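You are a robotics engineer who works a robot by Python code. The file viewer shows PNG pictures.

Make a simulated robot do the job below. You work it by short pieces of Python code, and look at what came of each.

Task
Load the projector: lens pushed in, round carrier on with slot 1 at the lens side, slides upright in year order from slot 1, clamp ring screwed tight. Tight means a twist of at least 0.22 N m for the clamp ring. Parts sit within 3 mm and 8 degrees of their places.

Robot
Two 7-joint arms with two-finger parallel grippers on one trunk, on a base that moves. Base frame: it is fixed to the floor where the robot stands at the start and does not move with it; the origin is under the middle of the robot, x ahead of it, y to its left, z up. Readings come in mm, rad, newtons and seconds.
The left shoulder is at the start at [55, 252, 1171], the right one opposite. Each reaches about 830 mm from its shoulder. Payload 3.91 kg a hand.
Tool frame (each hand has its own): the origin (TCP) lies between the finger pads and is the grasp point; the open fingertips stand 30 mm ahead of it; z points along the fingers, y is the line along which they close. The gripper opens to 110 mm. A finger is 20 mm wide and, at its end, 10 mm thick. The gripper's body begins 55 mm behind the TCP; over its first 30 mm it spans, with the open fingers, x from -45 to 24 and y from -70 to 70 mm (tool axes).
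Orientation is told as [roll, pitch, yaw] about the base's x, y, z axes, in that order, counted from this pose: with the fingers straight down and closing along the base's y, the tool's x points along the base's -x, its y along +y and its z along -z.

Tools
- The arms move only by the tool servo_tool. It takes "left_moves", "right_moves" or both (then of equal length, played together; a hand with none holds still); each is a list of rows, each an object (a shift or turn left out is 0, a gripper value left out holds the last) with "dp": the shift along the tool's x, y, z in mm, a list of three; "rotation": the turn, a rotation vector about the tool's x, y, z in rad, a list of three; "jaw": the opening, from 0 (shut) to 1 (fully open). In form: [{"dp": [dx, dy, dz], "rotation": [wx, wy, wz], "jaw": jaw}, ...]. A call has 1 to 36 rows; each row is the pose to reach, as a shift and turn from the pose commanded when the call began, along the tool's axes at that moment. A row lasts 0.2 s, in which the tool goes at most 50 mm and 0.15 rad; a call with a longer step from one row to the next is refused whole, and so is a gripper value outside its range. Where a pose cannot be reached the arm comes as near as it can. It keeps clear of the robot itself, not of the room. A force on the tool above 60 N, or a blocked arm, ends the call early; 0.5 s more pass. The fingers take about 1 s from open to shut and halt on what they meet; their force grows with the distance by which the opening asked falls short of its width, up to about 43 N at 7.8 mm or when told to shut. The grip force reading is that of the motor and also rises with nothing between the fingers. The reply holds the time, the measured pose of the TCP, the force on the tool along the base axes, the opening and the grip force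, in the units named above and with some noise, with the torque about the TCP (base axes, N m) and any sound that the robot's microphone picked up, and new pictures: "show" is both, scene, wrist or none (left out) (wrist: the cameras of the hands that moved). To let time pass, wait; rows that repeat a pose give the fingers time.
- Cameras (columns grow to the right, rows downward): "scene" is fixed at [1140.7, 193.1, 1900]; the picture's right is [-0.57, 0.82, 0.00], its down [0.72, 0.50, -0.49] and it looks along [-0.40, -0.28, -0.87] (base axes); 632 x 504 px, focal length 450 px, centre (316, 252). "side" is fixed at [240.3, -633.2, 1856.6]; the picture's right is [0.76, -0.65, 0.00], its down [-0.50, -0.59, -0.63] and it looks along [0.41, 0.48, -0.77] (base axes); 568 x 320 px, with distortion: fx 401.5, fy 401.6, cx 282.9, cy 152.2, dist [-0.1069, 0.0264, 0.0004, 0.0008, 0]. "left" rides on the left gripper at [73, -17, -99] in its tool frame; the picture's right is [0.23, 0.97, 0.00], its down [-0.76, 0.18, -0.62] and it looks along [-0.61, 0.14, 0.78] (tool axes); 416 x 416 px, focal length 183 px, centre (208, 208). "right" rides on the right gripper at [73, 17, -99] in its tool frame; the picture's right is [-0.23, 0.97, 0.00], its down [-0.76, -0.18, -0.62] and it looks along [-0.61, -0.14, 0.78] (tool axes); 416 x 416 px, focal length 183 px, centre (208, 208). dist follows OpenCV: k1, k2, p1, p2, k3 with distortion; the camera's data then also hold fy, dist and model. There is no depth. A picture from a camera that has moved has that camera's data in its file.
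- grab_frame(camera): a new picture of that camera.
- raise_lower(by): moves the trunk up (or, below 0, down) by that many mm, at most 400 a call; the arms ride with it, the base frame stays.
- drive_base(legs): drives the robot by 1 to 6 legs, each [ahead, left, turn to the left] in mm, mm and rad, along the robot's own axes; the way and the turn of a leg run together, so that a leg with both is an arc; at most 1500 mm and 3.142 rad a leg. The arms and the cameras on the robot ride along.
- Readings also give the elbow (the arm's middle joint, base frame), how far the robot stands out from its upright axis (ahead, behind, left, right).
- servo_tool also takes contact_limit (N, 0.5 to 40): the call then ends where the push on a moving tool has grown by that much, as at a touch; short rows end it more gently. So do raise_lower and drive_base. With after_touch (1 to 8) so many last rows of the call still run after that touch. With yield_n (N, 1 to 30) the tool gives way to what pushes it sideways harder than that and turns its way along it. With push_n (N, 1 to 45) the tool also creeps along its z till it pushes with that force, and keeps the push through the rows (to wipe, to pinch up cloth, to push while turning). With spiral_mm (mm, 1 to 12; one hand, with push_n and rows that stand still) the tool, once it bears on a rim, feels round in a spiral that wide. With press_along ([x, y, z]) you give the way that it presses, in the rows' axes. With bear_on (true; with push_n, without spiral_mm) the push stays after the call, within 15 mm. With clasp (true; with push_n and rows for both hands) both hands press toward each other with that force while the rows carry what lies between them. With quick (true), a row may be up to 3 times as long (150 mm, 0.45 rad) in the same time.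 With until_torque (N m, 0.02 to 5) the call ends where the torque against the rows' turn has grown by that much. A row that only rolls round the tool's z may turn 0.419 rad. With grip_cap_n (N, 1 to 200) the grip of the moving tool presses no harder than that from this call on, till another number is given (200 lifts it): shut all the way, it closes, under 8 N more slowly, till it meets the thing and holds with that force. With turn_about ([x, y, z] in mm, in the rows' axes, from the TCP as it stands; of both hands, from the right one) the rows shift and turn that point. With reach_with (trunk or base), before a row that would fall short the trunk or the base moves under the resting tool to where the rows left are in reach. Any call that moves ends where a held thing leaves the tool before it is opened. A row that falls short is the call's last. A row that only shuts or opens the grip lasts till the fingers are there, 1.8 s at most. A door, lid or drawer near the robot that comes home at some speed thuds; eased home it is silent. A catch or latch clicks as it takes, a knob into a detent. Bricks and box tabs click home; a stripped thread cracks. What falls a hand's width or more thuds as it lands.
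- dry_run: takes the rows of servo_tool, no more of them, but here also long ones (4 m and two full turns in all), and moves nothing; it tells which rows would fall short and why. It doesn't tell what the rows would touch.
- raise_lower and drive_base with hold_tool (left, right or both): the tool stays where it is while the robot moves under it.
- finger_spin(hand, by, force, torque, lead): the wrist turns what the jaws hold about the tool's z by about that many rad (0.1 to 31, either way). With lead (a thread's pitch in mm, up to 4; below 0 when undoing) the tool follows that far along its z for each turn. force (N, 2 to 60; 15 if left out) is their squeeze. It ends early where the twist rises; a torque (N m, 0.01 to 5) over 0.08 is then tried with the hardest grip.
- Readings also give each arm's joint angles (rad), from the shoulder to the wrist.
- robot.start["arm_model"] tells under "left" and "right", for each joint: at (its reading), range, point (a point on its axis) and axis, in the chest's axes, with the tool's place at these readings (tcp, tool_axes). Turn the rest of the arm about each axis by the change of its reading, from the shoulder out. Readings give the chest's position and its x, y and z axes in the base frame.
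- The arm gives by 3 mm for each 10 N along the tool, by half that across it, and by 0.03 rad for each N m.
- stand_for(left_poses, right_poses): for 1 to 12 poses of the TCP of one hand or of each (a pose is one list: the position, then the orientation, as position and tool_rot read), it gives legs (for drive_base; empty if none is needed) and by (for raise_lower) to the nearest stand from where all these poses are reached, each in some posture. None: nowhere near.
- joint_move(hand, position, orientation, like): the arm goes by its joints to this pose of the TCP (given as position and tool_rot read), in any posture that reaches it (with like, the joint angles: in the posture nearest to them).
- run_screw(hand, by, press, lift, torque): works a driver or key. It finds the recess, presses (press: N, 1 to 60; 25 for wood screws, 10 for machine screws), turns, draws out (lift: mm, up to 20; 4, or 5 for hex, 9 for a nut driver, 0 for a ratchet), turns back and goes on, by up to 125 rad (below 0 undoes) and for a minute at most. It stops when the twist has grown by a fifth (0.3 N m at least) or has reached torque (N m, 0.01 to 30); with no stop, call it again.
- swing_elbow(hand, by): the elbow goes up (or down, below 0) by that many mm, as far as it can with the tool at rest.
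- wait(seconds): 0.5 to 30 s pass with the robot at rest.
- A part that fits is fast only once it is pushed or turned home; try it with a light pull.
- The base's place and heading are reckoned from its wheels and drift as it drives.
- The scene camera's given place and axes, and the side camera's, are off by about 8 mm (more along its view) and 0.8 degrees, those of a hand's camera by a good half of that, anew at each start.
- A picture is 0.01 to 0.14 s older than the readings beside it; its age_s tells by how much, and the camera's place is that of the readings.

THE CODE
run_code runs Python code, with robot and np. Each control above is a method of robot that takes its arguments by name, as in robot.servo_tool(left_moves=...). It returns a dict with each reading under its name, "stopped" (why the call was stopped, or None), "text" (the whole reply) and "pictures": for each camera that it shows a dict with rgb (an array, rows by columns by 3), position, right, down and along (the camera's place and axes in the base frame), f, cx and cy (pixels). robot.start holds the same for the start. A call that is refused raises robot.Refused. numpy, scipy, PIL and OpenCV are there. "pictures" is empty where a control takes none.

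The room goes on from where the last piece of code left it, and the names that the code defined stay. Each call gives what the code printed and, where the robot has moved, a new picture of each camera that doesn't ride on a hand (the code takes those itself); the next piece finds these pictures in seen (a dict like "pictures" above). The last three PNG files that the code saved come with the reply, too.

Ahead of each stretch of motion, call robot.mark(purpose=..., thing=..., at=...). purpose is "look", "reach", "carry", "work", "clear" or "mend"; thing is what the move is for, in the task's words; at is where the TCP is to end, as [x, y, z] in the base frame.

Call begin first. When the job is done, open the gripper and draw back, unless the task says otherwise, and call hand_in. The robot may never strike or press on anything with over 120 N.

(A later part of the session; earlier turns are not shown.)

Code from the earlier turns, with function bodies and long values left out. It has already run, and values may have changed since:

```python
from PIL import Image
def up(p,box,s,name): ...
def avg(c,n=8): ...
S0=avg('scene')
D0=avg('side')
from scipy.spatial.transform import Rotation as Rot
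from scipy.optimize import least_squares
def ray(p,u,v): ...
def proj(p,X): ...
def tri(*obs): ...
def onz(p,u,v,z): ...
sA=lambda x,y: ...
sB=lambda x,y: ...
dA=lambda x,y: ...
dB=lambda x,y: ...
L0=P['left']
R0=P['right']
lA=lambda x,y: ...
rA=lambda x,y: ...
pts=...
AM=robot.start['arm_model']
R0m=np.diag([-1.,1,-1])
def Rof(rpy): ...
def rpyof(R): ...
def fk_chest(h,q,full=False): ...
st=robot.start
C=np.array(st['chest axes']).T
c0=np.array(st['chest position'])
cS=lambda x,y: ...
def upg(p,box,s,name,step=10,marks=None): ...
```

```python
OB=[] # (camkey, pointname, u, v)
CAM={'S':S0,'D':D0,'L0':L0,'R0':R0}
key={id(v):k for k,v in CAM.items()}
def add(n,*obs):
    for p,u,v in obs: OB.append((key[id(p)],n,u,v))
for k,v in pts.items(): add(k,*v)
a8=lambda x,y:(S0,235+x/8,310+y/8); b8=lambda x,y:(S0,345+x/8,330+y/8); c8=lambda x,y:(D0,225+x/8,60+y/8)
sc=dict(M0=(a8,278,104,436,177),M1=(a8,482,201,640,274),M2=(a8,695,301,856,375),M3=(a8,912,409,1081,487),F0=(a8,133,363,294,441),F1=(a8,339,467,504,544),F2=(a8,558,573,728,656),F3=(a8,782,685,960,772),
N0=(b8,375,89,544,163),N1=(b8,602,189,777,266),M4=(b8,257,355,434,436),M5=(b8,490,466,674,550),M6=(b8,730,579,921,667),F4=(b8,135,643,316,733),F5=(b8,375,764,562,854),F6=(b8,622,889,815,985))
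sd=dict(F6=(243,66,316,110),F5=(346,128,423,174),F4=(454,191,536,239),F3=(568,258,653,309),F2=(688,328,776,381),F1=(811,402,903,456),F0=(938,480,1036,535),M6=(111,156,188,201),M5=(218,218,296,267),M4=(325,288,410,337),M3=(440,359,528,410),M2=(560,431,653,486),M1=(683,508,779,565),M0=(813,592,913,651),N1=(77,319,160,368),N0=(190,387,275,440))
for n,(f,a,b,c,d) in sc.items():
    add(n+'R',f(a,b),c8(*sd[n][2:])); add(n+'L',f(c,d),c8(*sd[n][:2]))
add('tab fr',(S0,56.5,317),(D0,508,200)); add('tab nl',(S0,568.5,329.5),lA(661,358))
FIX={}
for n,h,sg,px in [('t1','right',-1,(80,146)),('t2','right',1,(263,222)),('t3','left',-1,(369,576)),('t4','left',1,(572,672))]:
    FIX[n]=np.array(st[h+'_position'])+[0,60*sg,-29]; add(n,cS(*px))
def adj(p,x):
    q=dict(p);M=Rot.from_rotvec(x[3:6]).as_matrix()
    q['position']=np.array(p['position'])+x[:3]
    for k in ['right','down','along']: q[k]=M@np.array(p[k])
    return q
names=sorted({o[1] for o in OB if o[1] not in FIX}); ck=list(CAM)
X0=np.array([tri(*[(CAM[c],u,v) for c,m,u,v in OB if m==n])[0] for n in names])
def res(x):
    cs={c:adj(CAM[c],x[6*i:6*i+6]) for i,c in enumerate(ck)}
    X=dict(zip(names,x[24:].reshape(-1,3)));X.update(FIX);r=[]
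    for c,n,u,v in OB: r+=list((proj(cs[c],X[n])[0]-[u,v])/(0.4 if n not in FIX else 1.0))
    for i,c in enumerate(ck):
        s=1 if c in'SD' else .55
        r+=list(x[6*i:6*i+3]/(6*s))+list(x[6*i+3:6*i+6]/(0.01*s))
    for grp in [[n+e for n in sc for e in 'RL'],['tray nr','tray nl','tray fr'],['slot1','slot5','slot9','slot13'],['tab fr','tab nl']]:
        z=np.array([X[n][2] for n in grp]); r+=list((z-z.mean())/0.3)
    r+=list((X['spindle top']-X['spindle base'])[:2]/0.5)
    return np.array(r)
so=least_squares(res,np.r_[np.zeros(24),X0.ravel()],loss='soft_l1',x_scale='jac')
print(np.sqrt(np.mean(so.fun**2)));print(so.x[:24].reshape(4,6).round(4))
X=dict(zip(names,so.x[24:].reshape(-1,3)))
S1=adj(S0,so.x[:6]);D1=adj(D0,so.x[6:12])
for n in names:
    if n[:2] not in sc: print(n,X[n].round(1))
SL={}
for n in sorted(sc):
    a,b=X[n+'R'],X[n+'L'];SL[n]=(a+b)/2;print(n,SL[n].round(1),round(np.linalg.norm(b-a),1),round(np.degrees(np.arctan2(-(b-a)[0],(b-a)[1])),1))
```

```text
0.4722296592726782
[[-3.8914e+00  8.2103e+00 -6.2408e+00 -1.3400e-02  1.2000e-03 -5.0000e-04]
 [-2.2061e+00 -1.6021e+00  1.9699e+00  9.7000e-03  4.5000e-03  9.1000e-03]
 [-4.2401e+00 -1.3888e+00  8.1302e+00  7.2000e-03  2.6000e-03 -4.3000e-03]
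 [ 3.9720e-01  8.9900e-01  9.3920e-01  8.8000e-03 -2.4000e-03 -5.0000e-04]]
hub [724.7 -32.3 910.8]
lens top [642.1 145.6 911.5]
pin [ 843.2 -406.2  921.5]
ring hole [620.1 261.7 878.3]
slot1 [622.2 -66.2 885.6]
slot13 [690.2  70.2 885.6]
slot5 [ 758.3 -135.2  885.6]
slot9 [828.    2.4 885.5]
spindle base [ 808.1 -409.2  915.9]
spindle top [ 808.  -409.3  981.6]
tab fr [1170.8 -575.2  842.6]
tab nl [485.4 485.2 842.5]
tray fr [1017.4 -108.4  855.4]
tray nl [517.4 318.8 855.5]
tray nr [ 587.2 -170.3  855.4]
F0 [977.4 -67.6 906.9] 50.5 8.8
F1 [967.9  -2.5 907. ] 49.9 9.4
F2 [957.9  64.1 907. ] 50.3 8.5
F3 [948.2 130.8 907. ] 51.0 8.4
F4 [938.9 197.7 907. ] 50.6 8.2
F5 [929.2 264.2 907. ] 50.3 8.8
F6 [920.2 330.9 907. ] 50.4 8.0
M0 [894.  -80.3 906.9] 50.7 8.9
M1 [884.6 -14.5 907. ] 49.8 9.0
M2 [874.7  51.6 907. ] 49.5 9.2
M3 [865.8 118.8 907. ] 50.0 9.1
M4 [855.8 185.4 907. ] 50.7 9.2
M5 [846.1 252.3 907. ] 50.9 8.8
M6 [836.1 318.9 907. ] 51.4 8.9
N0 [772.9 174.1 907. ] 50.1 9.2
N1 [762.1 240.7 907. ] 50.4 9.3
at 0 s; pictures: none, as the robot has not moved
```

```python
sB=lambda x,y:(S1,120+x/7,170+y/7); dB=lambda x,y:(D1,320+x/7,160+y/7)
from PIL import ImageDraw
def circ(c,ax,r,n=72):
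    ax=np.array(ax,float);ax/=np.linalg.norm(ax);u=np.cross(ax,[0,0,1.] if abs(ax[2])<.9 else [0,1.,0]);u/=np.linalg.norm(u);v=np.cross(ax,u)
    t=np.linspace(0,2*np.pi,n+1)[:,None];return np.array(c)+r*(np.cos(t)*u+np.sin(t)*v)
def over(p,box,s,curves,name=None,col=(255,0,255)):
    im=upg(p,box,s,None);d=ImageDraw.Draw(im)
    for c in curves:
        uv=(proj(p,c)-box[:2])*s
        if len(uv)==1: x,y=uv[0]; d.line([x-4,y,x+4,y],fill=col); d.line([x,y-4,x,y+4],fill=col)
        else: d.line([tuple(q) for q in uv],fill=col)
    if name: im.save(name)
    return im
def cat(ims,name,vert=False):
    if vert: W=max(i.width for i in ims);H=sum(i.height for i in ims)
    else: W=sum(i.width for i in ims);H=max(i.height for i in ims)
    o=Image.new('RGB',(W,H));k=0
    for i in ims:
        o.paste(i,(0,k) if vert else (k,0));k+=i.height if vert else i.width
    o.save(name)
for a,b in [((455,120),(110,520)),((520,107),(945,312))]:
    A,B=onz(*sB(*a),914),onz(*sB(*b),914);print(A.round(1),B.round(1),np.degrees(np.arctan2(*(B-A)[1::-1])))
for a,b in [((125,410),(440,105)),((485,100),(910,405)),((925,450),(620,830))]:
    A,B=onz(*dB(*a),914),onz(*dB(*b),914);print(A.round(1),B.round(1),np.degrees(np.arctan2(*(B-A)[1::-1])))
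for z in (870,880,890): print(onz(*sB(183,723),z))
th=np.radians(5);ux=np.array([np.cos(th),np.sin(th),0]);uy=np.array([-np.sin(th),np.cos(th),0])
sp=X['spindle base'].copy()
mouth=onz(*sB(183,723),883); print((mouth-sp)@ux,(mouth-sp)@uy)
cv=[circ(mouth,ux,24),circ(mouth,ux,19),circ(mouth-30*ux,ux,24)]
cat([over(S1,(130,245,175,290),14,cv),over(D1,(415,185,460,230),14,cv)],'a.png')
Z=[0,0,1];lt=X['lens top'];rh=X['ring hole']
cv=[circ(lt,Z,25),circ(lt-[0,0,24],Z,25),circ(lt-[0,0,62],Z,19),circ(rh,Z,16),circ(rh-[0,0,18],Z,55)]
cat([over(S1,(400,278,492,350),8,cv),over(D1,(180,108,245,155),11,cv)],'b.png',True)
over(adj(L0,so.x[12:18]),(165,180,265,240),10,cv,'c.png')
```

```text
[ 718.7 -533.5  914. ] [ 924. -513.  914.] 5.709113176320493
[ 699.6 -516.8  914. ] [ 682.2 -318.5  914. ] 95.01644592479411
[ 695.4 -302.9  914. ] [ 898.6 -284.7  914. ] 5.123915046479012
[ 915.  -295.3  914. ] [ 929.7 -501.8  914. ] -85.93509712328068
[ 917.5 -517.6  914. ] [ 708.6 -537.4  914. ] -174.59823439293638
[ 960.73433247 -460.0011207   870.        ]
[ 962.45421182 -453.54148294  880.        ]
[ 964.17409117 -447.08184519  890.        ]
150.5938254283832 -55.75043062592984
at 0 s; pictures: a.png, b.png, c.png
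```

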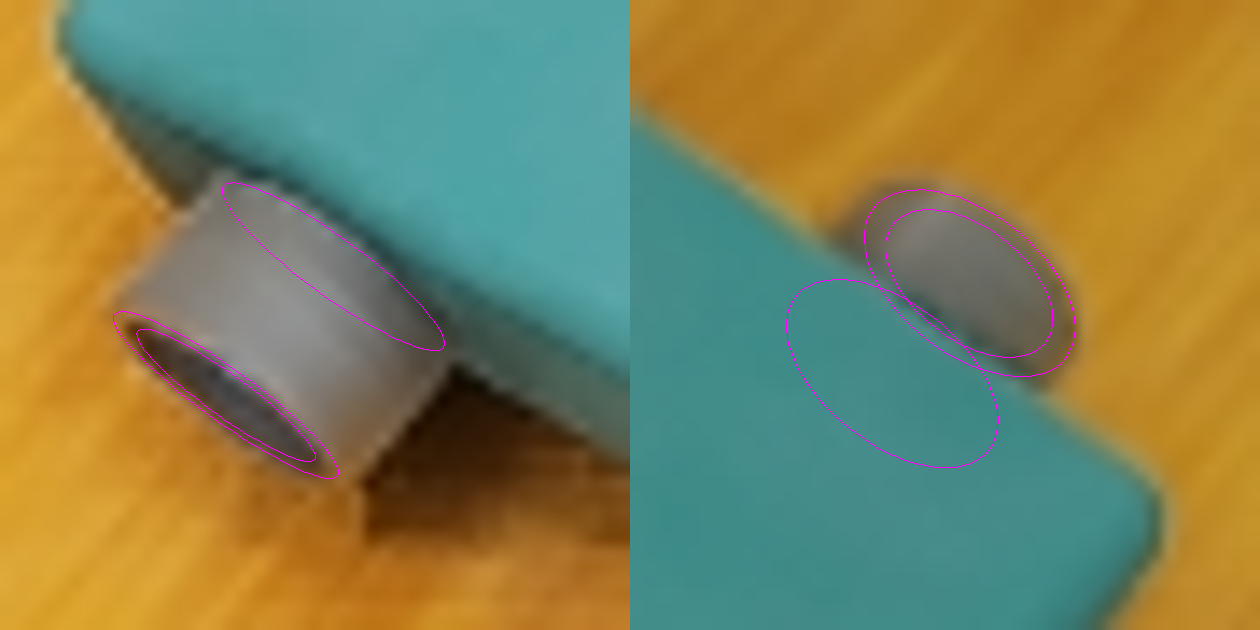

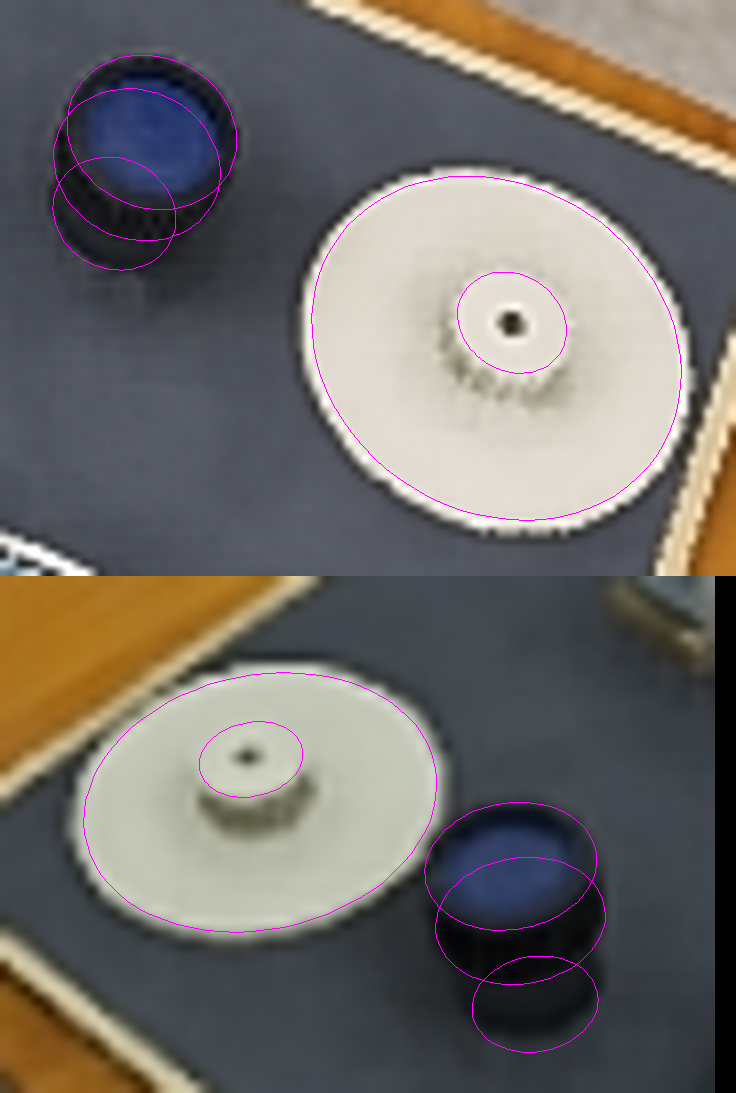

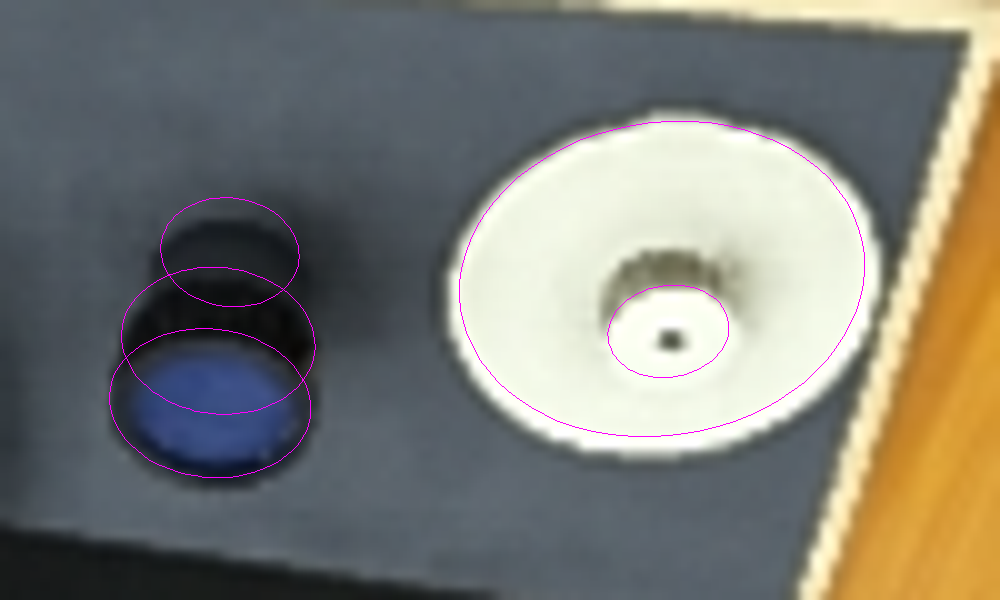

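```python
def Rz(a): return Rot.from_euler('z',a).as_matrix()
shl=C@np.array([20,-252,0])+c0; print(shl)
T,R,pp,aa=fk_chest('right',[2.21,.49,-.91,0.035,0,0,0],True);print('max',np.linalg.norm(pp[5]-pp[1]))
for e in (.2,.4,.6,.8,1.0): 
    T,R,pp,aa=fk_chest('right',[2.21,.49,-.91,e,0,0,0],True);print(e,np.linalg.norm(pp[5]-pp[1]))
tn=np.array([np.cos(th),np.sin(th)]);t0=X['tab nl'][:2]
body=np.array([[175,-157],[175,157],[175,-67],[60,-175],[-100,-200],[-230,-200],[-230,200]])
W=[SL['F6']+[0,0,205],SL['F6']+[0,0,270],SL['F0']+[0,0,205],np.array([1015,-446,1085]),sp+[0,-70,330],sp+[50,-50,330]]
out=[]
for hd in range(0,91,10):
  best=None
  for bx in range(200,420,5):
    for by in range(-300,300,10):
        M=Rz(np.radians(hd));b=np.array([bx,by,0])
        cl=-(((body@M[:2,:2].T+b[:2])-t0)@tn).max()
        if cl<40: continue
        s=M@shl+b;d=[np.linalg.norm(w-s) for w in W]
        if best is None or max(d)<best[0]: best=(max(d),bx,by,cl,s.round(),np.round(d))
  print(hd,best)
```

```text
[  55.368 -251.3   1169.884]
max 641.0364055702062
0.2 642.8792242821113
0.4 639.2602767658047
0.6 629.2643138644826
0.8 612.9917122855195
1.0 590.6059491070434
0 (np.float64(749.2461003435387), 285, 120, np.float64(43.442667701123966), array([ 340., -131., 1170.]), array([744., 742., 643., 749., 588., 618.]))
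10 (np.float64(711.4174161095817), 290, 100, np.float64(40.20480906561837), array([ 388., -138., 1170.]), array([711., 709., 596., 704., 546., 574.]))
20 (np.float64(695.272615262438), 265, 90, np.float64(44.32714804114373), array([ 403., -127., 1170.]), array([693., 691., 580., 695., 542., 568.]))
30 (np.float64(676.2869842676656), 255, 60, np.float64(41.62044716147008), array([ 429., -130., 1170.]), array([676., 674., 555., 672., 521., 546.]))
40 (np.float64(655.9745474405147), 250, 30, np.float64(40.76791450137426), array([ 454., -127., 1170.]), array([656., 653., 530., 651., 505., 529.]))
50 (np.float64(634.288601577069), 250, 0, np.float64(42.02624368755808), array([ 478., -119., 1170.]), array([633., 631., 505., 634., 494., 516.]))
60 (np.float64(613.7489933808605), 260, -40, np.float64(41.3272304556759), array([ 505., -118., 1170.]), array([614., 611., 478., 612., 478., 497.]))
70 (np.float64(594.4549544105731), 275, -80, np.float64(42.60476863963442), array([ 530., -114., 1170.]), array([594., 592., 453., 594., 465., 482.]))
80 (np.float64(574.7824975377301), 300, -120, np.float64(40.49096164629873), array([ 557., -109., 1170.]), array([573., 571., 426., 575., 454., 468.]))
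90 (np.float64(574.0915387636365), 310, -160, np.float64(40.43556665202914), array([ 561., -105., 1170.]), array([567., 564., 422., 574., 455., 469.]))
at 0 s; pictures: none, as the robot has not moved
```

```python
for x in (640,670,700,730,760,800):
    print(x,robot.stand_for(right_poses=[[x,-252,890,0,0,0]])['text'].replace('\n',' '))
def rv2R(v):
    t=np.linalg.norm(v)
    if t<1e-12: return np.eye(3)
    k=v/t;K=np.array([[0,-k[2],k[1]],[k[2],0,-k[0]],[-k[1],k[0],0]]);return np.eye(3)+np.sin(t)*K+(1-np.cos(t))*K@K
MD={h:dict(ax=[np.array(a)/np.linalg.norm(a) for a in AM[h]['axis']],pt=np.array(AM[h]['point']),at=np.array(AM[h]['at']),rg=np.array(AM[h]['range']),tcp=np.array(AM[h]['tcp']),ta=np.array(AM[h]['tool_axes']).T) for h in AM}
def fk(h,q):
    m=MD[h];R=np.eye(3);t=np.zeros(3);pts=np.zeros((7,3));axs=np.zeros((7,3))
    for i in range(7):
        a=m['ax'][i];p=m['pt'][i];pts[i]=R@p+t;axs[i]=R@a
        Ri=rv2R(a*(q[i]-m['at'][i]));t=R@(p-Ri@p)+t;R=R@Ri
    return R@m['tcp']+t,R@m['ta'],pts,axs
def chest_of(b,dz=0):
    M=Rz(b[2]);return M@(c0+[0,0,dz])+[b[0],b[1],0],M@C
def ik(h,ch,p,R,q0,it=60,cen=0.3):
    cp,cR=ch;pt=cR.T@(np.array(p)-cp);Rt=cR.T@R;q=np.array(q0,float);rg=MD[h]['rg']
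    for k in range(it):
        T,RR,pp,aa=fk(h,q)
        e=np.r_[(pt-T)/300,Rot.from_matrix(Rt@RR.T).as_rotvec()]
        J=np.vstack([np.cross(aa,T-pp).T/300,aa.T])
        Ji=J.T@np.linalg.inv(J@J.T+1e-4*np.eye(6))
        g=np.clip(0.6-(q-rg[:,0]),0,None)-np.clip(0.6-(rg[:,1]-q),0,None)
        dq=Ji@e+(np.eye(7)-Ji@J)@g*(cen if k<it-5 else 0)
        n=np.abs(dq).max()
        q=np.clip(q+dq*min(1,.3/max(n,1e-9)),rg[:,0],rg[:,1])
        if n<2e-3 and np.linalg.norm(e)<1e-3: break
    T,RR,pp,aa=fk(h,q)
    err=np.linalg.norm(pt-T)+300*np.linalg.norm(Rot.from_matrix(Rt@RR.T).as_rotvec())
    return q,err,np.minimum(q-rg[:,0],rg[:,1]-q),cR@pp[3]+cp
Rd=lambda yaw:Rof([0,0,np.radians(yaw)])
np.set_printoptions(suppress=True,precision=2,linewidth=170)
for h,b in [('right',(275,-80,np.radians(70))),('left',(290,-130,np.radians(-70)))]:
    ch=chest_of(b);q0=st[h+'_joint angles'];print(h)
    for n,p in [('F6',SL['F6']+[0,0,15]),('M3',SL['M3']+[0,0,15]),('M0',SL['M0']+[0,0,15]),('hub',X['hub']),('sp',sp+[0,0,80]),('sock',[1015,-446,895])]:
        q,e,m,el=ik(h,ch,p,Rd(np.degrees(b[2])),q0);q0=q
        print(n,q,round(e,1),m[:6].min().round(2),el.round())
```

```text
640 legs: [[75.0, 0.0, 0.0]] by: 0.0
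670 legs: [[150.0, 0.0, 0.0]] by: 0.0
700 legs: [[150.0, 0.0, 0.0]] by: 0.0
730 legs: [[150.0, 0.0, 0.0]] by: -100.0
760 legs: [[225.0, 0.0, 0.0]] by: 0.0
800 legs: [[225.0, 0.0, 0.0]] by: -100.0
right
F6 [ 1.89  0.83 -1.6   0.97 -1.56  1.46 -3.  ] 1.0 0.55 [ 826.   39. 1147.]
M3 [ 1.88  1.53 -1.64  1.94 -1.64  1.41 -2.72] 0.0 0.58 [ 856. -185. 1163.]
M0 [ 1.65  2.1  -1.58  2.1  -1.58  1.23 -3.  ] 39.3 0.41 [ 769. -343. 1216.]
hub [ 1.53  1.99 -1.57  2.51 -1.85  1.22 -2.45] 80.5 0.0 [ 795. -313. 1216.]
sp [ 1.86  2.57 -1.6   2.15 -1.52  1.49 -3.  ] 351.0 0.0 [ 635. -430. 1199.]
sock [ 2.11  2.29 -1.82  0.98 -1.56  1.4  -3.  ] 434.6 0.27 [ 716. -390. 1137.]
left
F6 [ 1.8   2.57 -1.93  1.15  1.91 -1.23 -1.51] 4.6 0.0 [ 649.  220. 1206.]
M3 [ 0.97  2.5  -1.92  2.03  2.34 -0.47 -1.12] 0.0 0.07 [ 706.  113. 1376.]
M0 [ 0.78  2.31 -1.31  2.17  1.92 -0.6  -0.21] 0.0 0.26 [ 774.   58. 1360.]
hub [ 0.69  2.5  -1.66  2.51  0.8  -0.32  0.72] 154.3 0.0 [ 731.   48. 1408.]
sp [-0.36  2.02  0.62  1.95  1.8  -1.28  0.64] 0.0 0.54 [ 865. -117. 1268.]
sock [-0.86  2.24  0.57  0.99  2.21 -1.09 -0.17] 0.0 0.29 [ 856. -214. 1212.]
at 0 s; pictures: scene, side
```

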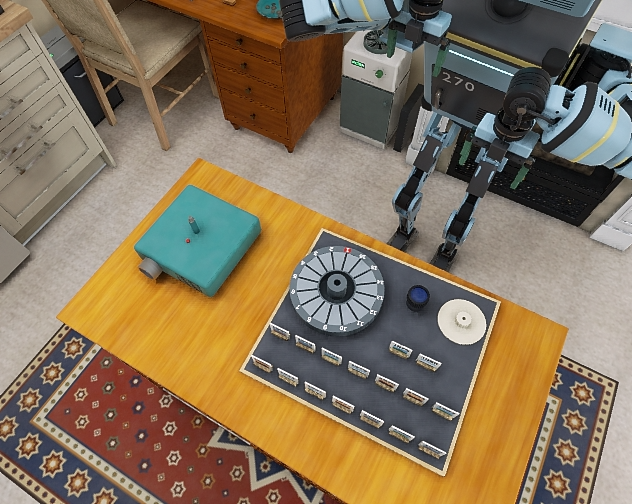

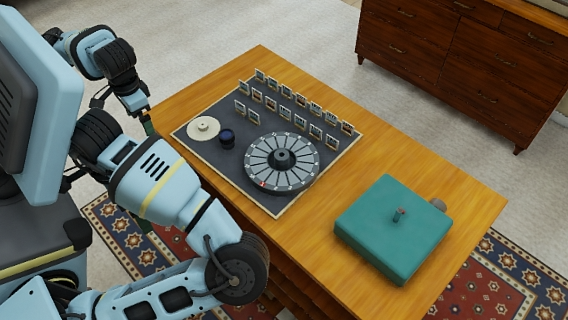

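```python
def rows_from(p0,Rr0,poses):
    out=[]
    for w in poses:
        p,R=w[0],w[1]
        r={'dp':[float(v) for v in Rr0.T@(np.array(p,float)-p0)],'rotation':[float(v) for v in Rot.from_matrix(Rr0.T@R).as_rotvec()]}
        if len(w)>2 and w[2] is not None: r['jaw']=float(w[2])
        out.append(r)
    return out
pR=np.array(st['right_position']);RR0=Rof(st['right_tool_rot'])
def loc(b,p,R):
    M=Rz(b[2]).T;return M@(np.array(p,float)-[b[0],b[1],0]),M@R
for x in (600,650,670,690):
    print(x,robot.dry_run(right_moves=rows_from(pR,RR0,[([x,-252,920],Rd(0))])))
for yaw in (-90,90):
  for x in (650,670,690):
    print(yaw,x,robot.dry_run(right_moves=rows_from(pR,RR0,[([x,-252,920],Rd(yaw))]))['text'])
print([ (e,round(np.linalg.norm(np.subtract(*fk('right',[2,.5,-1,e,0,0,0])[2][[5,1]])))) for e in (2.2,2.3,2.4,2.51)])
```

```text
600 {'stopped': None, 'text': 'every row is in reach', 'every row is in reach': '', 'pictures': {}}
650 {'stopped': None, 'text': 'every row is in reach', 'every row is in reach': '', 'pictures': {}}
670 {'stopped': None, 'text': 'every row is in reach', 'every row is in reach': '', 'pictures': {}}
690 {'stopped': None, 'text': 'every row is in reach', 'every row is in reach': '', 'pictures': {}}
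-90 650 every row is in reach
-90 670 every row is in reach
-90 690 every row is in reach
90 650 right hand would fall short: row 1 (row 1: joint 7 at its end (1 is at the shoulder); short by 201.0 mm and 0.646 rad; another posture of the arm reaches the last pose; with reach_with the robot looks for a place from which the rows are in reach)
90 670 right hand would fall short: row 1 (row 1: joint 7 at its end (1 is at the shoulder); short by 213.0 mm and 0.663 rad; another posture of the arm reaches the last pose; with reach_with the robot looks for a place from which the rows are in reach)
90 690 right hand would fall short: row 1 (row 1: joint 7 at its end (1 is at the shoulder); short by 226.0 mm and 0.681 rad; another posture of the arm reaches the last pose; with reach_with the robot looks for a place from which the rows are in reach)
[(2.2, 345), (2.3, 317), (2.4, 289), (2.51, 257)]
at 0 s; pictures: scene, side
```

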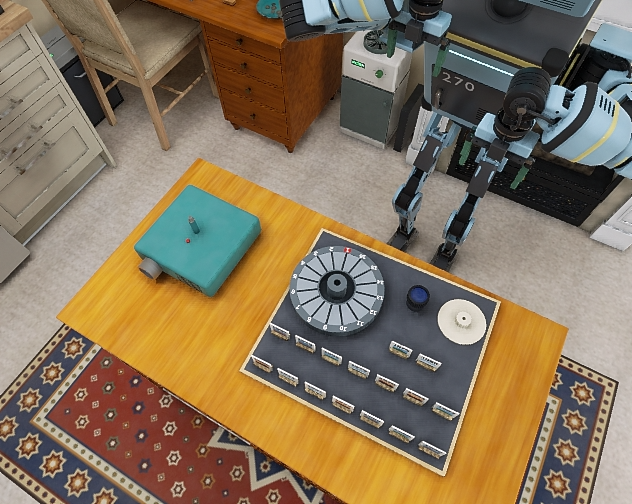

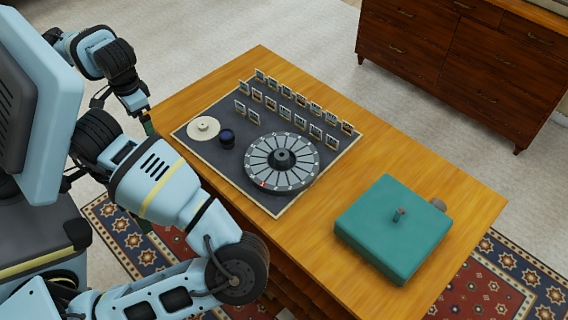

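```python
from scipy.ndimage import uniform_filter1d
def plan(keys,v=42.,w=0.135,blend=2.0,ease=True):
    # keys: list of (p,R,jaw); first is the present command. returns list of poses
    ps=[np.array(k[0],float) for k in keys];Rs=[k[1] for k in keys];js=[keys[0][2]]
    for k in keys[1:]: js.append(k[2] if len(k)>2 and k[2] is not None else js[-1])
    D=[];n0=20
    for i in range(len(keys)-1):
        rv=Rot.from_matrix(Rs[i].T@Rs[i+1]).as_rotvec()
        s=max(np.linalg.norm(ps[i+1]-ps[i])/v,np.linalg.norm(rv)/w,abs(js[i+1]-js[i])/0.2,0.3);n=int(np.ceil(s*n0))
        for t in np.arange(n)/n: D.append(np.r_[ps[i]+t*(ps[i+1]-ps[i]),Rot.from_matrix(Rs[i]@rv2R(rv*t)).as_quat(),js[i]+t*(js[i+1]-js[i])])
    D.append(np.r_[ps[-1],Rot.from_matrix(Rs[-1]).as_quat(),js[-1]]);D=np.array(D)
    for i in range(1,len(D)):
        if D[i,3:7]@D[i-1,3:7]<0: D[i,3:7]*=-1
    m=int(blend*n0)//2
    if m>0:
        D=np.vstack([np.repeat(D[:1],m,0),D,np.repeat(D[-1:],m,0)]);D=uniform_filter1d(D,2*m+1,axis=0,mode='nearest')
    N=int(np.ceil((len(D)-1)/n0));idx=np.linspace(0,len(D)-1,N+1)[1:]
    E=np.array([np.interp(idx,np.arange(len(D)),D[:,j]) for j in range(8)]).T
    return [(e[:3],Rot.from_quat(e[3:7]).as_matrix(),float(np.clip(e[7],0,1))) for e in E]
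G=dict(p=pR.copy(),R=np.eye(3)@R0m,j=1.0,last=st)
LOG=[]
def meas(r=None):
    r=r or G['last'];return np.array(r['right_position'],float),Rof(r['right_tool_rot'])
def rep(r):
    print('t',r['time_s'],'stop',r['stopped'],'p',r['right_position'],'rot',r['right_tool_rot'],'F',r['right_wrist_force'],'M',r['right_moment'],'w',r['right_gripper_width'],'g',r['right_grasp_force'])
    print('   q',r['right_joint angles'],'elb',r['right_elbow'],'chest',r['chest position'])
    std=set(st.keys());ex={k:v for k,v in r.items() if k not in std}
    if ex: print('   ',ex)
def dry(keys,**kw):
    ps=plan([(G['p'],G['R'],G['j'])]+list(keys),**kw);k=int(np.ceil(len(ps)/36));sub=ps[::-1][::k][::-1]
    return len(ps),robot.dry_run(right_moves=rows_from(G['p'],G['R'],sub))['text']
def send(ps,jaw=True,quiet=False,**kw):
    r=robot.servo_tool(right_moves=rows_from(G['p'],G['R'],[p if jaw else p[:2] for p in ps]),**kw);G['last']=r;LOG.append({k:v for k,v in r.items() if k!='pictures'})
    if jaw and len(ps[-1])>2: G['j']=ps[-1][2]
    if r['stopped'] or any(k in kw for k in('push_n','yield_n')): G['p'],G['R']=meas(r)
    else: G['p'],G['R']=np.array(ps[-1][0],float),ps[-1][1]
    if not quiet: rep(r)
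    return r
def go(keys,v=42.,w=0.135,blend=2.0,check=True,**kw):
    if check:
        n,t=dry(keys,v=v,w=w,blend=blend)
        assert t=='every row is in reach',t
    ps=plan([(G['p'],G['R'],G['j'])]+list(keys),v,w,blend)
    k=int(np.ceil(len(ps)/36));n=int(np.ceil(len(ps)/k))
    for i in range(0,len(ps),n):
        r=send(ps[i:i+n],**kw)
        if r['stopped']: break
    return r
def Rt(az,down):
    # tool z at azimuth az, 'down' degrees under the level, camera on top (far side when upright)
    a,d=np.radians(az),np.radians(down)
    z=np.array([np.cos(a)*np.cos(d),np.sin(a)*np.cos(d),-np.sin(d)]);x=np.array([np.cos(a)*np.sin(d),np.sin(a)*np.sin(d),np.cos(d)])
    return np.c_[x,np.cross(z,x),z]
Rl=Rt(18,15);lens=np.array([642.,146,902])
pre=lens-Rl[:,2]*95+[0,0,12]
K1=[([400,-150,1110],Rt(100,72),0.9),([490,-30,1000],Rt(45,40),0.8),(pre,Rl,0.75)]
print(pre,dry(K1),dry(K1+[(lens-14*Rl[:,2],Rl),(lens+[-30,-20,110],Rl)]))
def sim(keys,b=(0,0,0),q=None,step=2,**kw):
    q=np.array(G['last']['right_joint angles'] if q is None else q);ch=chest_of(b)
    for p,R,j in plan([(G['p'],G['R'],G['j'])]+list(keys),**kw)[::-1][::step][::-1]:
        q,e,m,el=ik('right',ch,p,R,q,it=12,cen=.1);print(p.round(),(p-190*R[:,2]).round(),q,round(e,1),el.round())
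sim(K1)
```

```text
[554.73 117.64 938.59] (26, 'right hand would fall short: row 23, 24, 25, 26 (row 23: joint 5 at its end (1 is at the shoulder); short by 27.0 mm and 0.122 rad; another posture of the arm reaches the last pose; with reach_with the robot looks for a place from which the rows are in reach)') (31, 'right hand would fall short: row 23, 24, 25, 26, 27, 28, 29, 30 (row 23: joint 5 at its end (1 is at the shoulder); short by 19.0 mm and 0.07 rad; another posture of the arm reaches the last pose; with reach_with the robot looks for a place from which the rows are in reach)')
[ 282. -131. 1207.] [ 286. -135. 1396.] [ 2.27  0.58 -1.04  2.2  -0.91  1.91 -1.19] 0.0 [ 331. -412. 1269.]
[ 306. -135. 1187.] [ 317. -148. 1376.] [ 2.3   0.67 -1.18  2.18 -0.95  1.8  -1.09] 0.0 [ 315. -437. 1267.]
[ 330. -139. 1167.] [ 345. -163. 1355.] [ 2.31  0.74 -1.3   2.16 -0.99  1.7  -0.97] 0.0 [ 303. -455. 1263.]
[ 354. -142. 1148.] [ 370. -179. 1333.] [ 2.3   0.79 -1.39  2.13 -1.03  1.61 -0.82] 0.0 [ 295. -468. 1256.]
[ 378. -146. 1128.] [ 393. -195. 1311.] [ 2.29  0.83 -1.47  2.1  -1.08  1.52 -0.66] 0.0 [ 288. -478. 1247.]
[ 402. -145. 1107.] [ 409. -206. 1287.] [ 2.25  0.86 -1.52  2.09 -1.14  1.41 -0.48] 0.0 [ 285. -484. 1236.]
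[ 424. -119. 1081.] [ 408. -201. 1252.] [ 2.19  0.86 -1.56  2.12 -1.3   1.19 -0.25] 0.0 [ 289. -484. 1221.]
[ 445.  -90. 1055.] [ 403. -188. 1212.] [ 2.14  0.84 -1.62  2.16 -1.55  0.98  0.07] 0.0 [ 298. -478. 1208.]
[ 467.  -61. 1028.] [ 395. -166. 1169.] [ 2.06  0.78 -1.67  2.18 -1.92  0.85  0.5 ] 0.0 [ 313. -463. 1189.]
[ 489.  -29. 1002.] [ 387. -132. 1125.] [ 1.91  0.67 -1.65  2.16 -2.37  0.89  0.96] 0.0 [ 334. -435. 1150.]
[515.  27. 976.] [ 379.  -64. 1073.] [ 1.73  0.46 -1.62  2.04 -2.82  1.07  1.27] 0.0 [ 357. -372. 1092.]
[542.  88. 951.] [ 377.   18. 1016.] [ 1.91  0.13 -1.98  1.81 -2.86  1.21  1.85] 94.7 [ 388. -267. 1137.]
[555. 118. 939.] [380.  61. 988.] [ 2.12 -0.19 -2.3   1.62 -2.86  1.25  2.29] 32.9 [ 378. -168. 1195.]
at 0 s; pictures: scene, side
```

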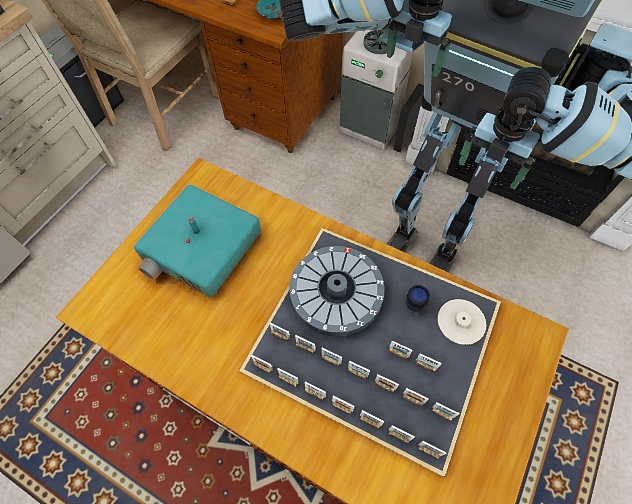

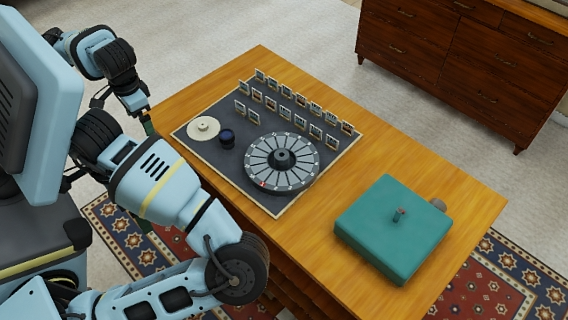

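```python
def sols(b,p,R,n=60,h='right',seed=0):
    rng=np.random.default_rng(seed);ch=chest_of(b);rg=MD[h]['rg'];o=[]
    for i in range(n):
        q0=rng.uniform(rg[:,0],rg[:,1]);q0[3]=1.3
        q,e,m,el=ik(h,ch,p,R,q0,it=50,cen=0.0)
        if e<1: o.append((m.min(),q,el))
    return sorted(o,key=lambda t:-t[0])
for az,dn in [(22,17),(30,20)]:
    R=Rt(az,dn);print(az,dn)
    for m,q,el in [s for s in sols((0,0,0),lens-50*R[:,2],R,150) if s[1][5]>0 and s[1][4]<0][:8]: print(round(m,2),q,el.round())
```

```text
22 17
30 20
at 0 s; pictures: none, as the robot has not moved
```

```python
for az,dn in [(22,17),(40,20)]:
    R=Rt(az,dn);print(az,dn)
    for m,q,el in sols((0,0,0),lens-50*R[:,2],R,150)[::3][:14]: print(round(m,2),q,el.round())
```

```text
22 17
0.44 [ 1.47  0.04 -1.54  1.42 -0.2  -1.01 -1.68] [ 347. -235. 1007.]
0.44 [ 1.41  0.04 -1.47  1.42 -0.23 -0.99 -1.75] [ 339. -234.  994.]
0.44 [ 1.39  0.04 -1.45  1.42 -0.23 -0.99 -1.77] [ 336. -234.  989.]
0.42 [ 1.31  0.02 -1.33  1.42 -0.28 -0.97 -1.89] [ 321. -229.  968.]
0.4 [ 1.24  0.   -1.24  1.42 -0.31 -0.94 -1.98] [ 308. -223.  952.]
0.39 [ 1.22 -0.01 -1.21  1.42 -0.32 -0.94 -2.  ] [ 303. -221.  948.]
0.31 [ 1.06 -0.09 -1.    1.42 -0.39 -0.87 -2.23] [ 268. -197.  918.]
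0.17 [ 0.88 -0.24 -0.74  1.42 -0.45 -0.77 -2.54] [ 220. -154.  896.]
0.1 [ 1.08 -0.07 -1.04  1.42  2.77  0.88  0.95] [ 274. -202.  922.]
0.03 [ 1.25  0.   -1.25  1.42  2.84  0.95  1.18] [ 309. -224.  954.]
0.0 [ 0.75 -0.4  -0.52  1.42 -0.46 -0.67 -2.85] [ 181. -107.  896.]
0.0 [ 2.2  -0.36 -2.57  1.42  0.27 -0.97 -0.6 ] [ 359. -119. 1214.]
0.0 [ 2.2  -0.36 -2.57  1.42  0.27 -0.97 -0.6 ] [ 359. -119. 1214.]
0.0 [ 0.75 -0.4  -0.52  1.42 -0.46 -0.67 -2.85] [ 181. -107.  896.]
40 20
0.59 [ 1.53  0.18 -1.53  1.45  0.04 -0.62 -1.91] [ 356. -283. 1027.]
0.58 [ 1.49  0.18 -1.48  1.45  0.05 -0.62 -1.98] [ 350. -282. 1016.]
0.58 [ 1.44  0.17 -1.41  1.45  0.07 -0.62 -2.08] [ 343. -280. 1002.]
0.54 [ 1.31  0.14 -1.23  1.45  0.12 -0.64 -2.31] [ 324. -271.  971.]
0.52 [ 1.26  0.12 -1.16  1.45  0.13 -0.64 -2.41] [ 315. -265.  959.]
0.4 [ 1.16  0.07 -1.02  1.45  0.16 -0.66 -2.6 ] [ 296. -250.  938.]
0.36 [ 2.    0.04 -2.21  1.45 -0.14 -0.65 -0.99] [ 389. -239. 1161.]
0.16 [ 2.13 -0.08 -2.41  1.45 -0.18 -0.67 -0.7 ] [ 385. -206. 1197.]
0.09 [ 2.17 -0.12 -2.47  1.45 -0.19 -0.69 -0.6 ] [ 382. -193. 1208.]
0.05 [ 2.19 -0.15 -2.52  1.45 -0.19 -0.69 -0.54] [ 380. -184. 1215.]
0.0 [ 0.98 -0.08 -0.73  1.45  0.2  -0.71 -3.  ] [ 253. -205.  905.]
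0.0 [ 0.88 -0.22 -0.53  1.45  0.21 -0.75  3.  ] [ 224. -163.  895.]
0.0 [ 0.79 -0.4  -0.32  1.45  0.2  -0.79  2.7 ] [ 195. -113.  900.]
0.0 [ 0.88 -0.22 -0.53  1.45  0.21 -0.75  3.  ] [ 224. -163.  895.]
at 0 s; pictures: none, as the robot has not moved
```

```python
Rl=Rt(22,17);pre=lens-Rl[:,2]*95+[0,0,12]
ch=chest_of((0,0,0))
qg,e,m,el=ik('right',ch,pre,Rl,[1.45,.1,-1.5,1.6,-.2,-1,-1.7],cen=0);print(qg,e,el)
def jsim(q0,q1,ch,n=11):
    for t in np.linspace(0,1,n):
        T,R,pp,aa=fk('right',np.array(q0)+t*(np.array(q1)-q0));Tw=ch[1]@T+ch[0];Rw=ch[1]@R
        print(Tw.round(),'z',Rw[:,2],'cam',(Tw+Rw@[73,17,-99]).round(),'wrist',(ch[1]@pp[5]+ch[0]).round(),'el',(ch[1]@pp[3]+ch[0]).round())
jsim(np.array(st['right_joint angles']),qg,ch)
T,R,pp,aa=fk('left',st['left_joint angles']);print((C@pp.T).T+c0)
```

```text
[ 1.45  0.12 -1.51  1.65 -0.18 -1.16 -1.74] 3.123415603740995e-06 [ 344.61 -261.53 1002.81]
[ 270. -128. 1215.] z [ 0. -0. -1.] cam [ 197. -111. 1314.] wrist [ 270. -128. 1405.] el [ 348. -388. 1258.]
[ 248.  -65. 1205.] z [-0.3   0.23 -0.93] cam [ 208.  -77. 1322.] wrist [ 305. -109. 1381.] el [ 359. -375. 1235.]
[ 236.   -5. 1215.] z [-0.53  0.45 -0.72] cam [ 229.  -45. 1332.] wrist [ 336.  -90. 1352.] el [ 368. -363. 1210.]
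[ 244.   51. 1234.] z [-0.63  0.64 -0.43] cam [ 262.  -15. 1338.] wrist [ 364.  -71. 1317.] el [ 374. -350. 1185.]
[ 276.  100. 1252.] z [-0.58  0.8  -0.13] cam [ 304.   11. 1334.] wrist [ 386.  -52. 1277.] el [ 378. -338. 1159.]
[ 329.  140. 1255.] z [-0.38  0.92  0.11] cam [ 352.   34. 1316.] wrist [ 402.  -34. 1234.] el [ 379. -325. 1132.]
[ 395.  167. 1235.] z [-0.09  0.96  0.25] cam [ 400.   52. 1283.] wrist [ 412.  -17. 1188.] el [ 378. -312. 1105.]
[ 463.  178. 1188.] z [0.25 0.94 0.25] cam [ 443.   65. 1235.] wrist [ 416.    0. 1141.] el [ 373. -299. 1079.]
[ 518.  172. 1117.] z [0.55 0.82 0.13] cam [ 475.   72. 1176.] wrist [ 413.   16. 1092.] el [ 366. -287. 1053.]
[ 552.  150. 1031.] z [ 0.78  0.63 -0.07] cam [ 493.   73. 1109.] wrist [ 404.   30. 1044.] el [ 357. -274. 1027.]
[558. 112. 942.] z [ 0.89  0.36 -0.29] cam [ 496.   69. 1041.] wrist [389.  44. 997.] el [ 345. -262. 1003.]
[[  55.37  182.7  1169.88]
 [  55.37  252.7  1169.88]
 [ 133.5   312.68 1186.45]
 [ 331.08  429.34 1236.43]
 [ 374.44  343.64 1272.98]
 [ 407.82  145.84 1331.46]
 [ 407.9   145.88 1276.45]]
at 0 s; pictures: none, as the robot has not moved
```

```python
def standfor(sx,sy,hd):
    s=Rz(np.radians(hd))@shl;return (sx-s[0],sy-s[1],np.radians(hd))
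def clear(b): return -(((body@Rz(b[2])[:2,:2].T+b[:2])-t0)@tn).max()
bA=standfor(500,-410,50);print(bA,clear(bA))
def Rins(dn): # lens axis along -ux, camera on the far side
    return Rt(5,90+dn)
for az in (25,35,45,55):
  for dn in (17,25):
    R=Rt(az,dn);pre=lens-R[:,2]*95+[0,0,10];g=lens-14*R[:,2]
    Ri=Rins(dn);pi=np.array([1015,-446,882.])-14*Ri[:,2]
    K=[([400,-150,1100],Rt(100,70)),([490,-50,1000],Rt(az+15,42)),(pre,R),(g,R),(g+[0,-20,110],R)]
    K2=[([600,-150,1050],Rt(10,55)),loc(bA,pi+[0,0,120],Ri),loc(bA,pi,Ri)]
    print(az,dn,dry(K+K2))
```

```text
(np.float64(271.9031670710765), np.float64(-290.8818224123843), np.float64(0.8726646259971648)) 45.55844606407773
25 17 (54, 'right hand would fall short: row 12, 13, 14, 15, 20, 21, 22, 23, 24, 25, 26, 27 (row 12: joint 5 at its end (1 is at the shoulder); short by 52.0 mm and 0.175 rad; another posture of the arm reaches the last pose; with reach_with the robot looks for a place from which the rows are in reach)')
25 25 (54, 'right hand would fall short: row 20, 21, 22, 23, 24, 25, 26, 27 (row 20: joint 7 at its end (1 is at the shoulder); short by 32.0 mm and 2.374 rad; another posture of the arm reaches the last pose; with reach_with the robot looks for a place from which the rows are in reach)')
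35 17 (53, 'right hand would fall short: row 12, 13, 14, 15, 20, 21, 22, 23, 24, 25, 26, 27 (row 12: joint 5 at its end (1 is at the shoulder); short by 33.0 mm and 0.087 rad; another posture of the arm reaches the last pose; with reach_with the robot looks for a place from which the rows are in reach)')
35 25 (53, 'right hand would fall short: row 13, 20, 21, 22, 23, 24, 25, 26, 27 (row 13: joint 5 at its end (1 is at the shoulder); short by 66.0 mm and 0.052 rad; another posture of the arm reaches the last pose; with reach_with the robot looks for a place from which the rows are in reach)')
45 17 (51, 'right hand would fall short: row 19, 20, 21, 22, 23, 24, 25, 26 (row 19: joint 7 at its end (1 is at the shoulder); short by 31.0 mm and 2.356 rad; another posture of the arm reaches the last pose; with reach_with the robot looks for a place from which the rows are in reach)')
45 25 (51, 'right hand would fall short: row 19, 20, 21, 22, 23, 24, 25, 26 (row 19: joint 7 at its end (1 is at the shoulder); short by 32.0 mm and 2.374 rad; another posture of the arm reaches the last pose; with reach_with the robot looks for a place from which the rows are in reach)')
55 17 (51, 'right hand would fall short: row 19, 20, 21, 22, 23, 24, 25, 26 (row 19: joint 7 at its end (1 is at the shoulder); short by 33.0 mm and 2.356 rad; another posture of the arm reaches the last pose; with reach_with the robot looks for a place from which the rows are in reach)')
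55 25 (51, 'right hand would fall short: row 19, 20, 21, 22, 23, 24, 25, 26 (row 19: joint 7 at its end (1 is at the shoulder); short by 32.0 mm and 2.356 rad; another posture of the arm reaches the last pose; with reach_with the robot looks for a place from which the rows are in reach)')
at 0 s; pictures: scene, side
```

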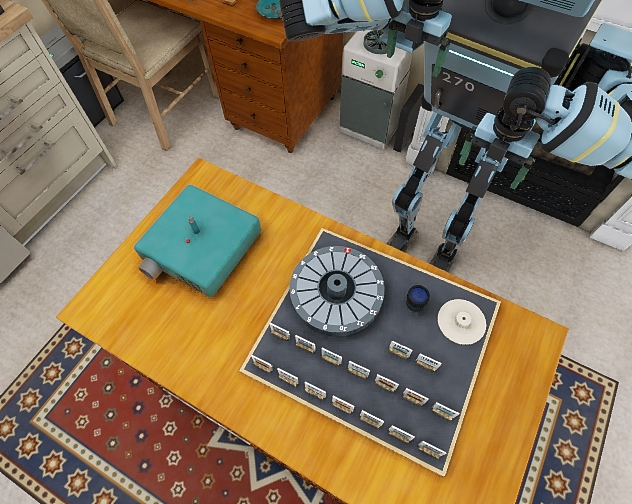

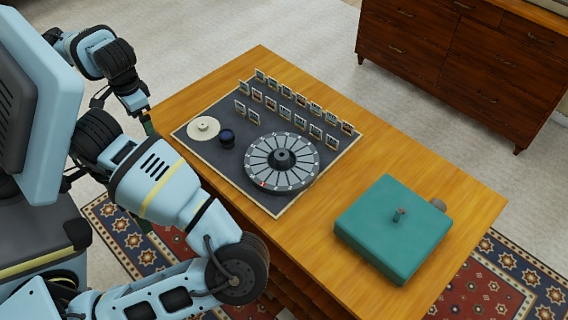

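```python
for az,dn in ((25,20),(30,20)):
  R=Rt(az,dn);pre=lens-R[:,2]*95+[0,0,10];g=lens-14*R[:,2]
  for via in [([490,-50,1000],Rt(az+15,42)),([490,-50,1010],Rt(55,35)),([490,-40,1020],Rt(60,25)),([500,-50,1000],Rt(50,25))]:
    K=[([400,-150,1100],Rt(100,70)),via,(pre,R),(g,R),(g+[0,-20,110],R)]
    n,t=dry(K);print(az,dn,via[0],n,t[:110])
```

```text
25 20 [490, -50, 1000] 31 right hand would fall short: row 24, 25, 26, 27, 28 (row 24: joint 5 at its end (1 is at the shoulder); short 
25 20 [490, -50, 1010] 30 right hand would fall short: row 23, 24, 25, 26, 27, 28, 29, 30 (row 23: joint 5 at its end (1 is at the shoul
25 20 [490, -40, 1020] 30 right hand would fall short: row 23, 24, 25, 26, 27, 28, 29, 30 (row 23: joint 5 at its end (1 is at the shoul
25 20 [500, -50, 1000] 31 right hand would fall short: row 23, 24, 25, 26, 27, 28, 29, 30, 31 (row 23: joint 5 at its end (1 is at the s
30 20 [490, -50, 1000] 30 right hand would fall short: row 23, 24, 25, 26, 27, 28, 29, 30 (row 23: joint 5 at its end (1 is at the shoul
30 20 [490, -50, 1010] 30 right hand would fall short: row 23, 24, 25, 26, 27, 28, 29, 30 (row 23: joint 5 at its end (1 is at the shoul
30 20 [490, -40, 1020] 30 right hand would fall short: row 23, 24, 25, 26, 27, 28, 29, 30 (row 23: joint 5 at its end (1 is at the shoul
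30 20 [500, -50, 1000] 31 right hand would fall short: row 24, 25, 26, 27, 28, 29, 30, 31 (row 24: joint 5 at its end (1 is at the shoul
at 0 s; pictures: scene, side
```

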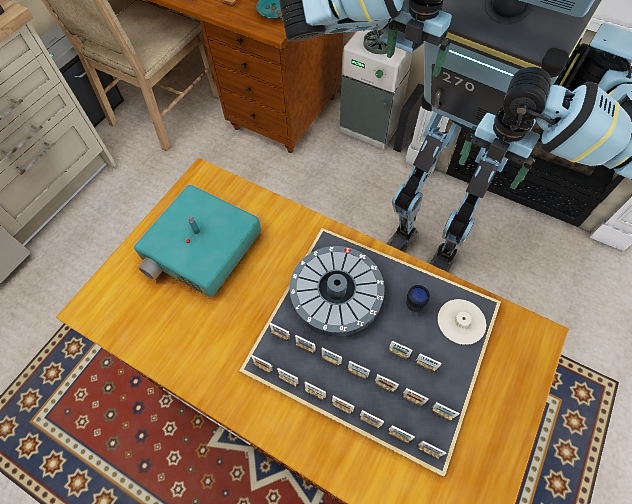

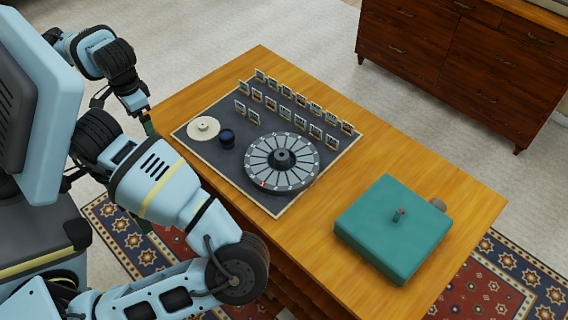

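```python
def rows_from(p0,Rr0,poses):
    out=[];prev=np.zeros(3)
    for w in poses:
        p,R=w[0],w[1];rv=Rot.from_matrix(Rr0.T@R).as_rotvec();n=np.linalg.norm(rv)
        if n>1e-6:
            alt=rv/n*(n-2*np.pi)
            if np.linalg.norm(alt-prev)<np.linalg.norm(rv-prev): rv=alt
        prev=rv
        r={'dp':[float(v) for v in Rr0.T@(np.array(p,float)-p0)],'rotation':[float(v) for v in rv]}
        if len(w)>2 and w[2] is not None: r['jaw']=float(w[2])
        out.append(r)
    return out
for az in (35,42,50):
  for dn in (17,22,26):
    R=Rt(az,dn);pre=lens-R[:,2]*95+[0,0,10];g=lens-14*R[:,2]
    Ri=Rins(dn);pi=np.array([1015,-446,882.])-14*Ri[:,2]
    K=[([400,-150,1100],Rt(100,70)),([490,-50,1000],Rt(az+15,42)),(pre,R),(g,R),(g+[0,-20,110],R)]
    K2=[([600,-150,1050],Rt(10,55)),loc(bA,pi+[0,0,120],Ri),loc(bA,pi,Ri)]
    print(az,dn,dry(K)[1][:100],'|',dry(K+K2)[1][:130])
```

```text
35 17 right hand would fall short: row 22, 23, 24, 25, 26, 27, 28, 29 (row 22: joint 5 at its end (1 is at | right hand would fall short: row 12, 13, 14, 15 (row 12: joint 5 at its end (1 is at the shoulder); short by 33.0 mm and 0.087 rad
35 22 right hand would fall short: row 23, 24, 25, 26, 27 (row 23: joint 5 at its end (1 is at the shoulde | right hand would fall short: row 12, 13, 14 (row 12: joint 5 at its end (1 is at the shoulder); short by 15.0 mm and 0.035 rad; an
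35 26 right hand would fall short: row 24, 25 (row 24: joint 5 at its end (1 is at the shoulder); short by | right hand would fall short: row 13 (row 13: joint 5 at its end (1 is at the shoulder); short by 48.0 mm and 0.052 rad; another po
42 17 every row is in reach | every row is in reach
42 22 every row is in reach | every row is in reach
42 26 every row is in reach | every row is in reach
50 17 every row is in reach | every row is in reach
50 22 every row is in reach | every row is in reach
50 26 every row is in reach | every row is in reach
at 0 s; pictures: scene, side
```

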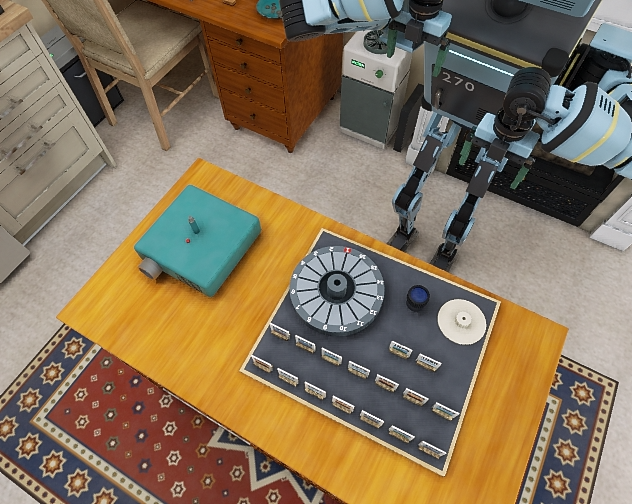

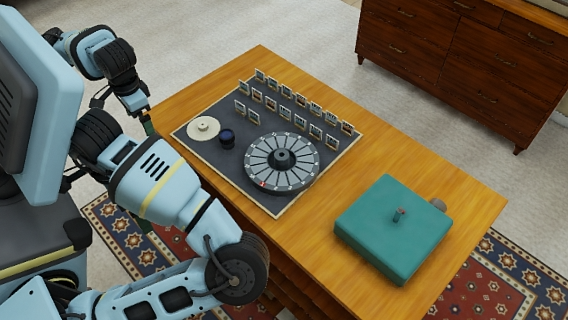

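```python
V={}
def snap(name,n=6,cam='right'):
    fs=[robot.grab_frame(camera=cam)['pictures'][cam] for _ in range(n)]
    p=dict(fs[-1]);p['rgb']=np.mean([f['rgb'].astype(float) for f in fs],0).round().astype(np.uint8)
    for k in ['position','right','down','along']:p[k]=np.mean([f[k] for f in fs],0)
    p['spread']=np.std([f['position'] for f in fs],0);p['r']={k:v for k,v in G['last'].items() if k!='pictures'}
    V[name]=p;return p
DN=23;Rl=Rt(43,DN);pre=lens-Rl[:,2]*95+[0,0,10]
via=([490,-50,1000],Rt(58,42),0.8)
print(dry([([400,-150,1100],Rt(100,70),.9),via,(pre,Rl,.75),(lens-16*Rl[:,2],Rl),(lens+[0,-20,110],Rl)]))
robot.mark(purpose='reach',thing='lens',at=[float(v) for v in lens-16*Rl[:,2]])
go([([400,-150,1100],Rt(100,70),.9),via]);snap('a1')
go([(pre,Rl,.75)]);snap('a2')
print(pre,rpyof(Rl),V['a2']['spread'])
up(V['a1'],(0,0,416,260),3,'a.png');up(V['a2'],(0,0,416,260),3,'b.png')
```

```text
(28, 'every row is in reach')
t 4.7 stop None p [490.5, -49.6, 1001.6] rot [0.006, 0.84, -2.125] F [-0.3, 0.2, -0.5] M [0.0, 0.02, -0.02] w 88.0 g 0.1
   q [1.815, 0.764, -1.517, 2.098, -2.037, 0.794, 0.452] elb [312.7, -460.2, 1130.6] chest [36.9, 0.7, 1177.8]
    {"right joints allow a turn about the tool's z of": [3.491, -4.712]}
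t 6.5 stop None p [578.2, 85.6, 949.3] rot [-0.005, 1.165, -2.396] F [0.4, -0.9, 0.4] M [0.03, -0.03, -0.01] w 82.6 g 0.1
   q [1.405, 0.288, -1.297, 1.669, -2.855, 0.735, 0.822] elb [334.3, -319.4, 1000.5] chest [37.0, 0.6, 1177.6]
    {"right joints allow a turn about the tool's z of": [3.142, -3.84]}
[578.04  86.36 949.12] [ 0.    1.17 -2.39] [0. 0. 0.]
at 6 s; pictures: scene, side, a.png, b.png
```

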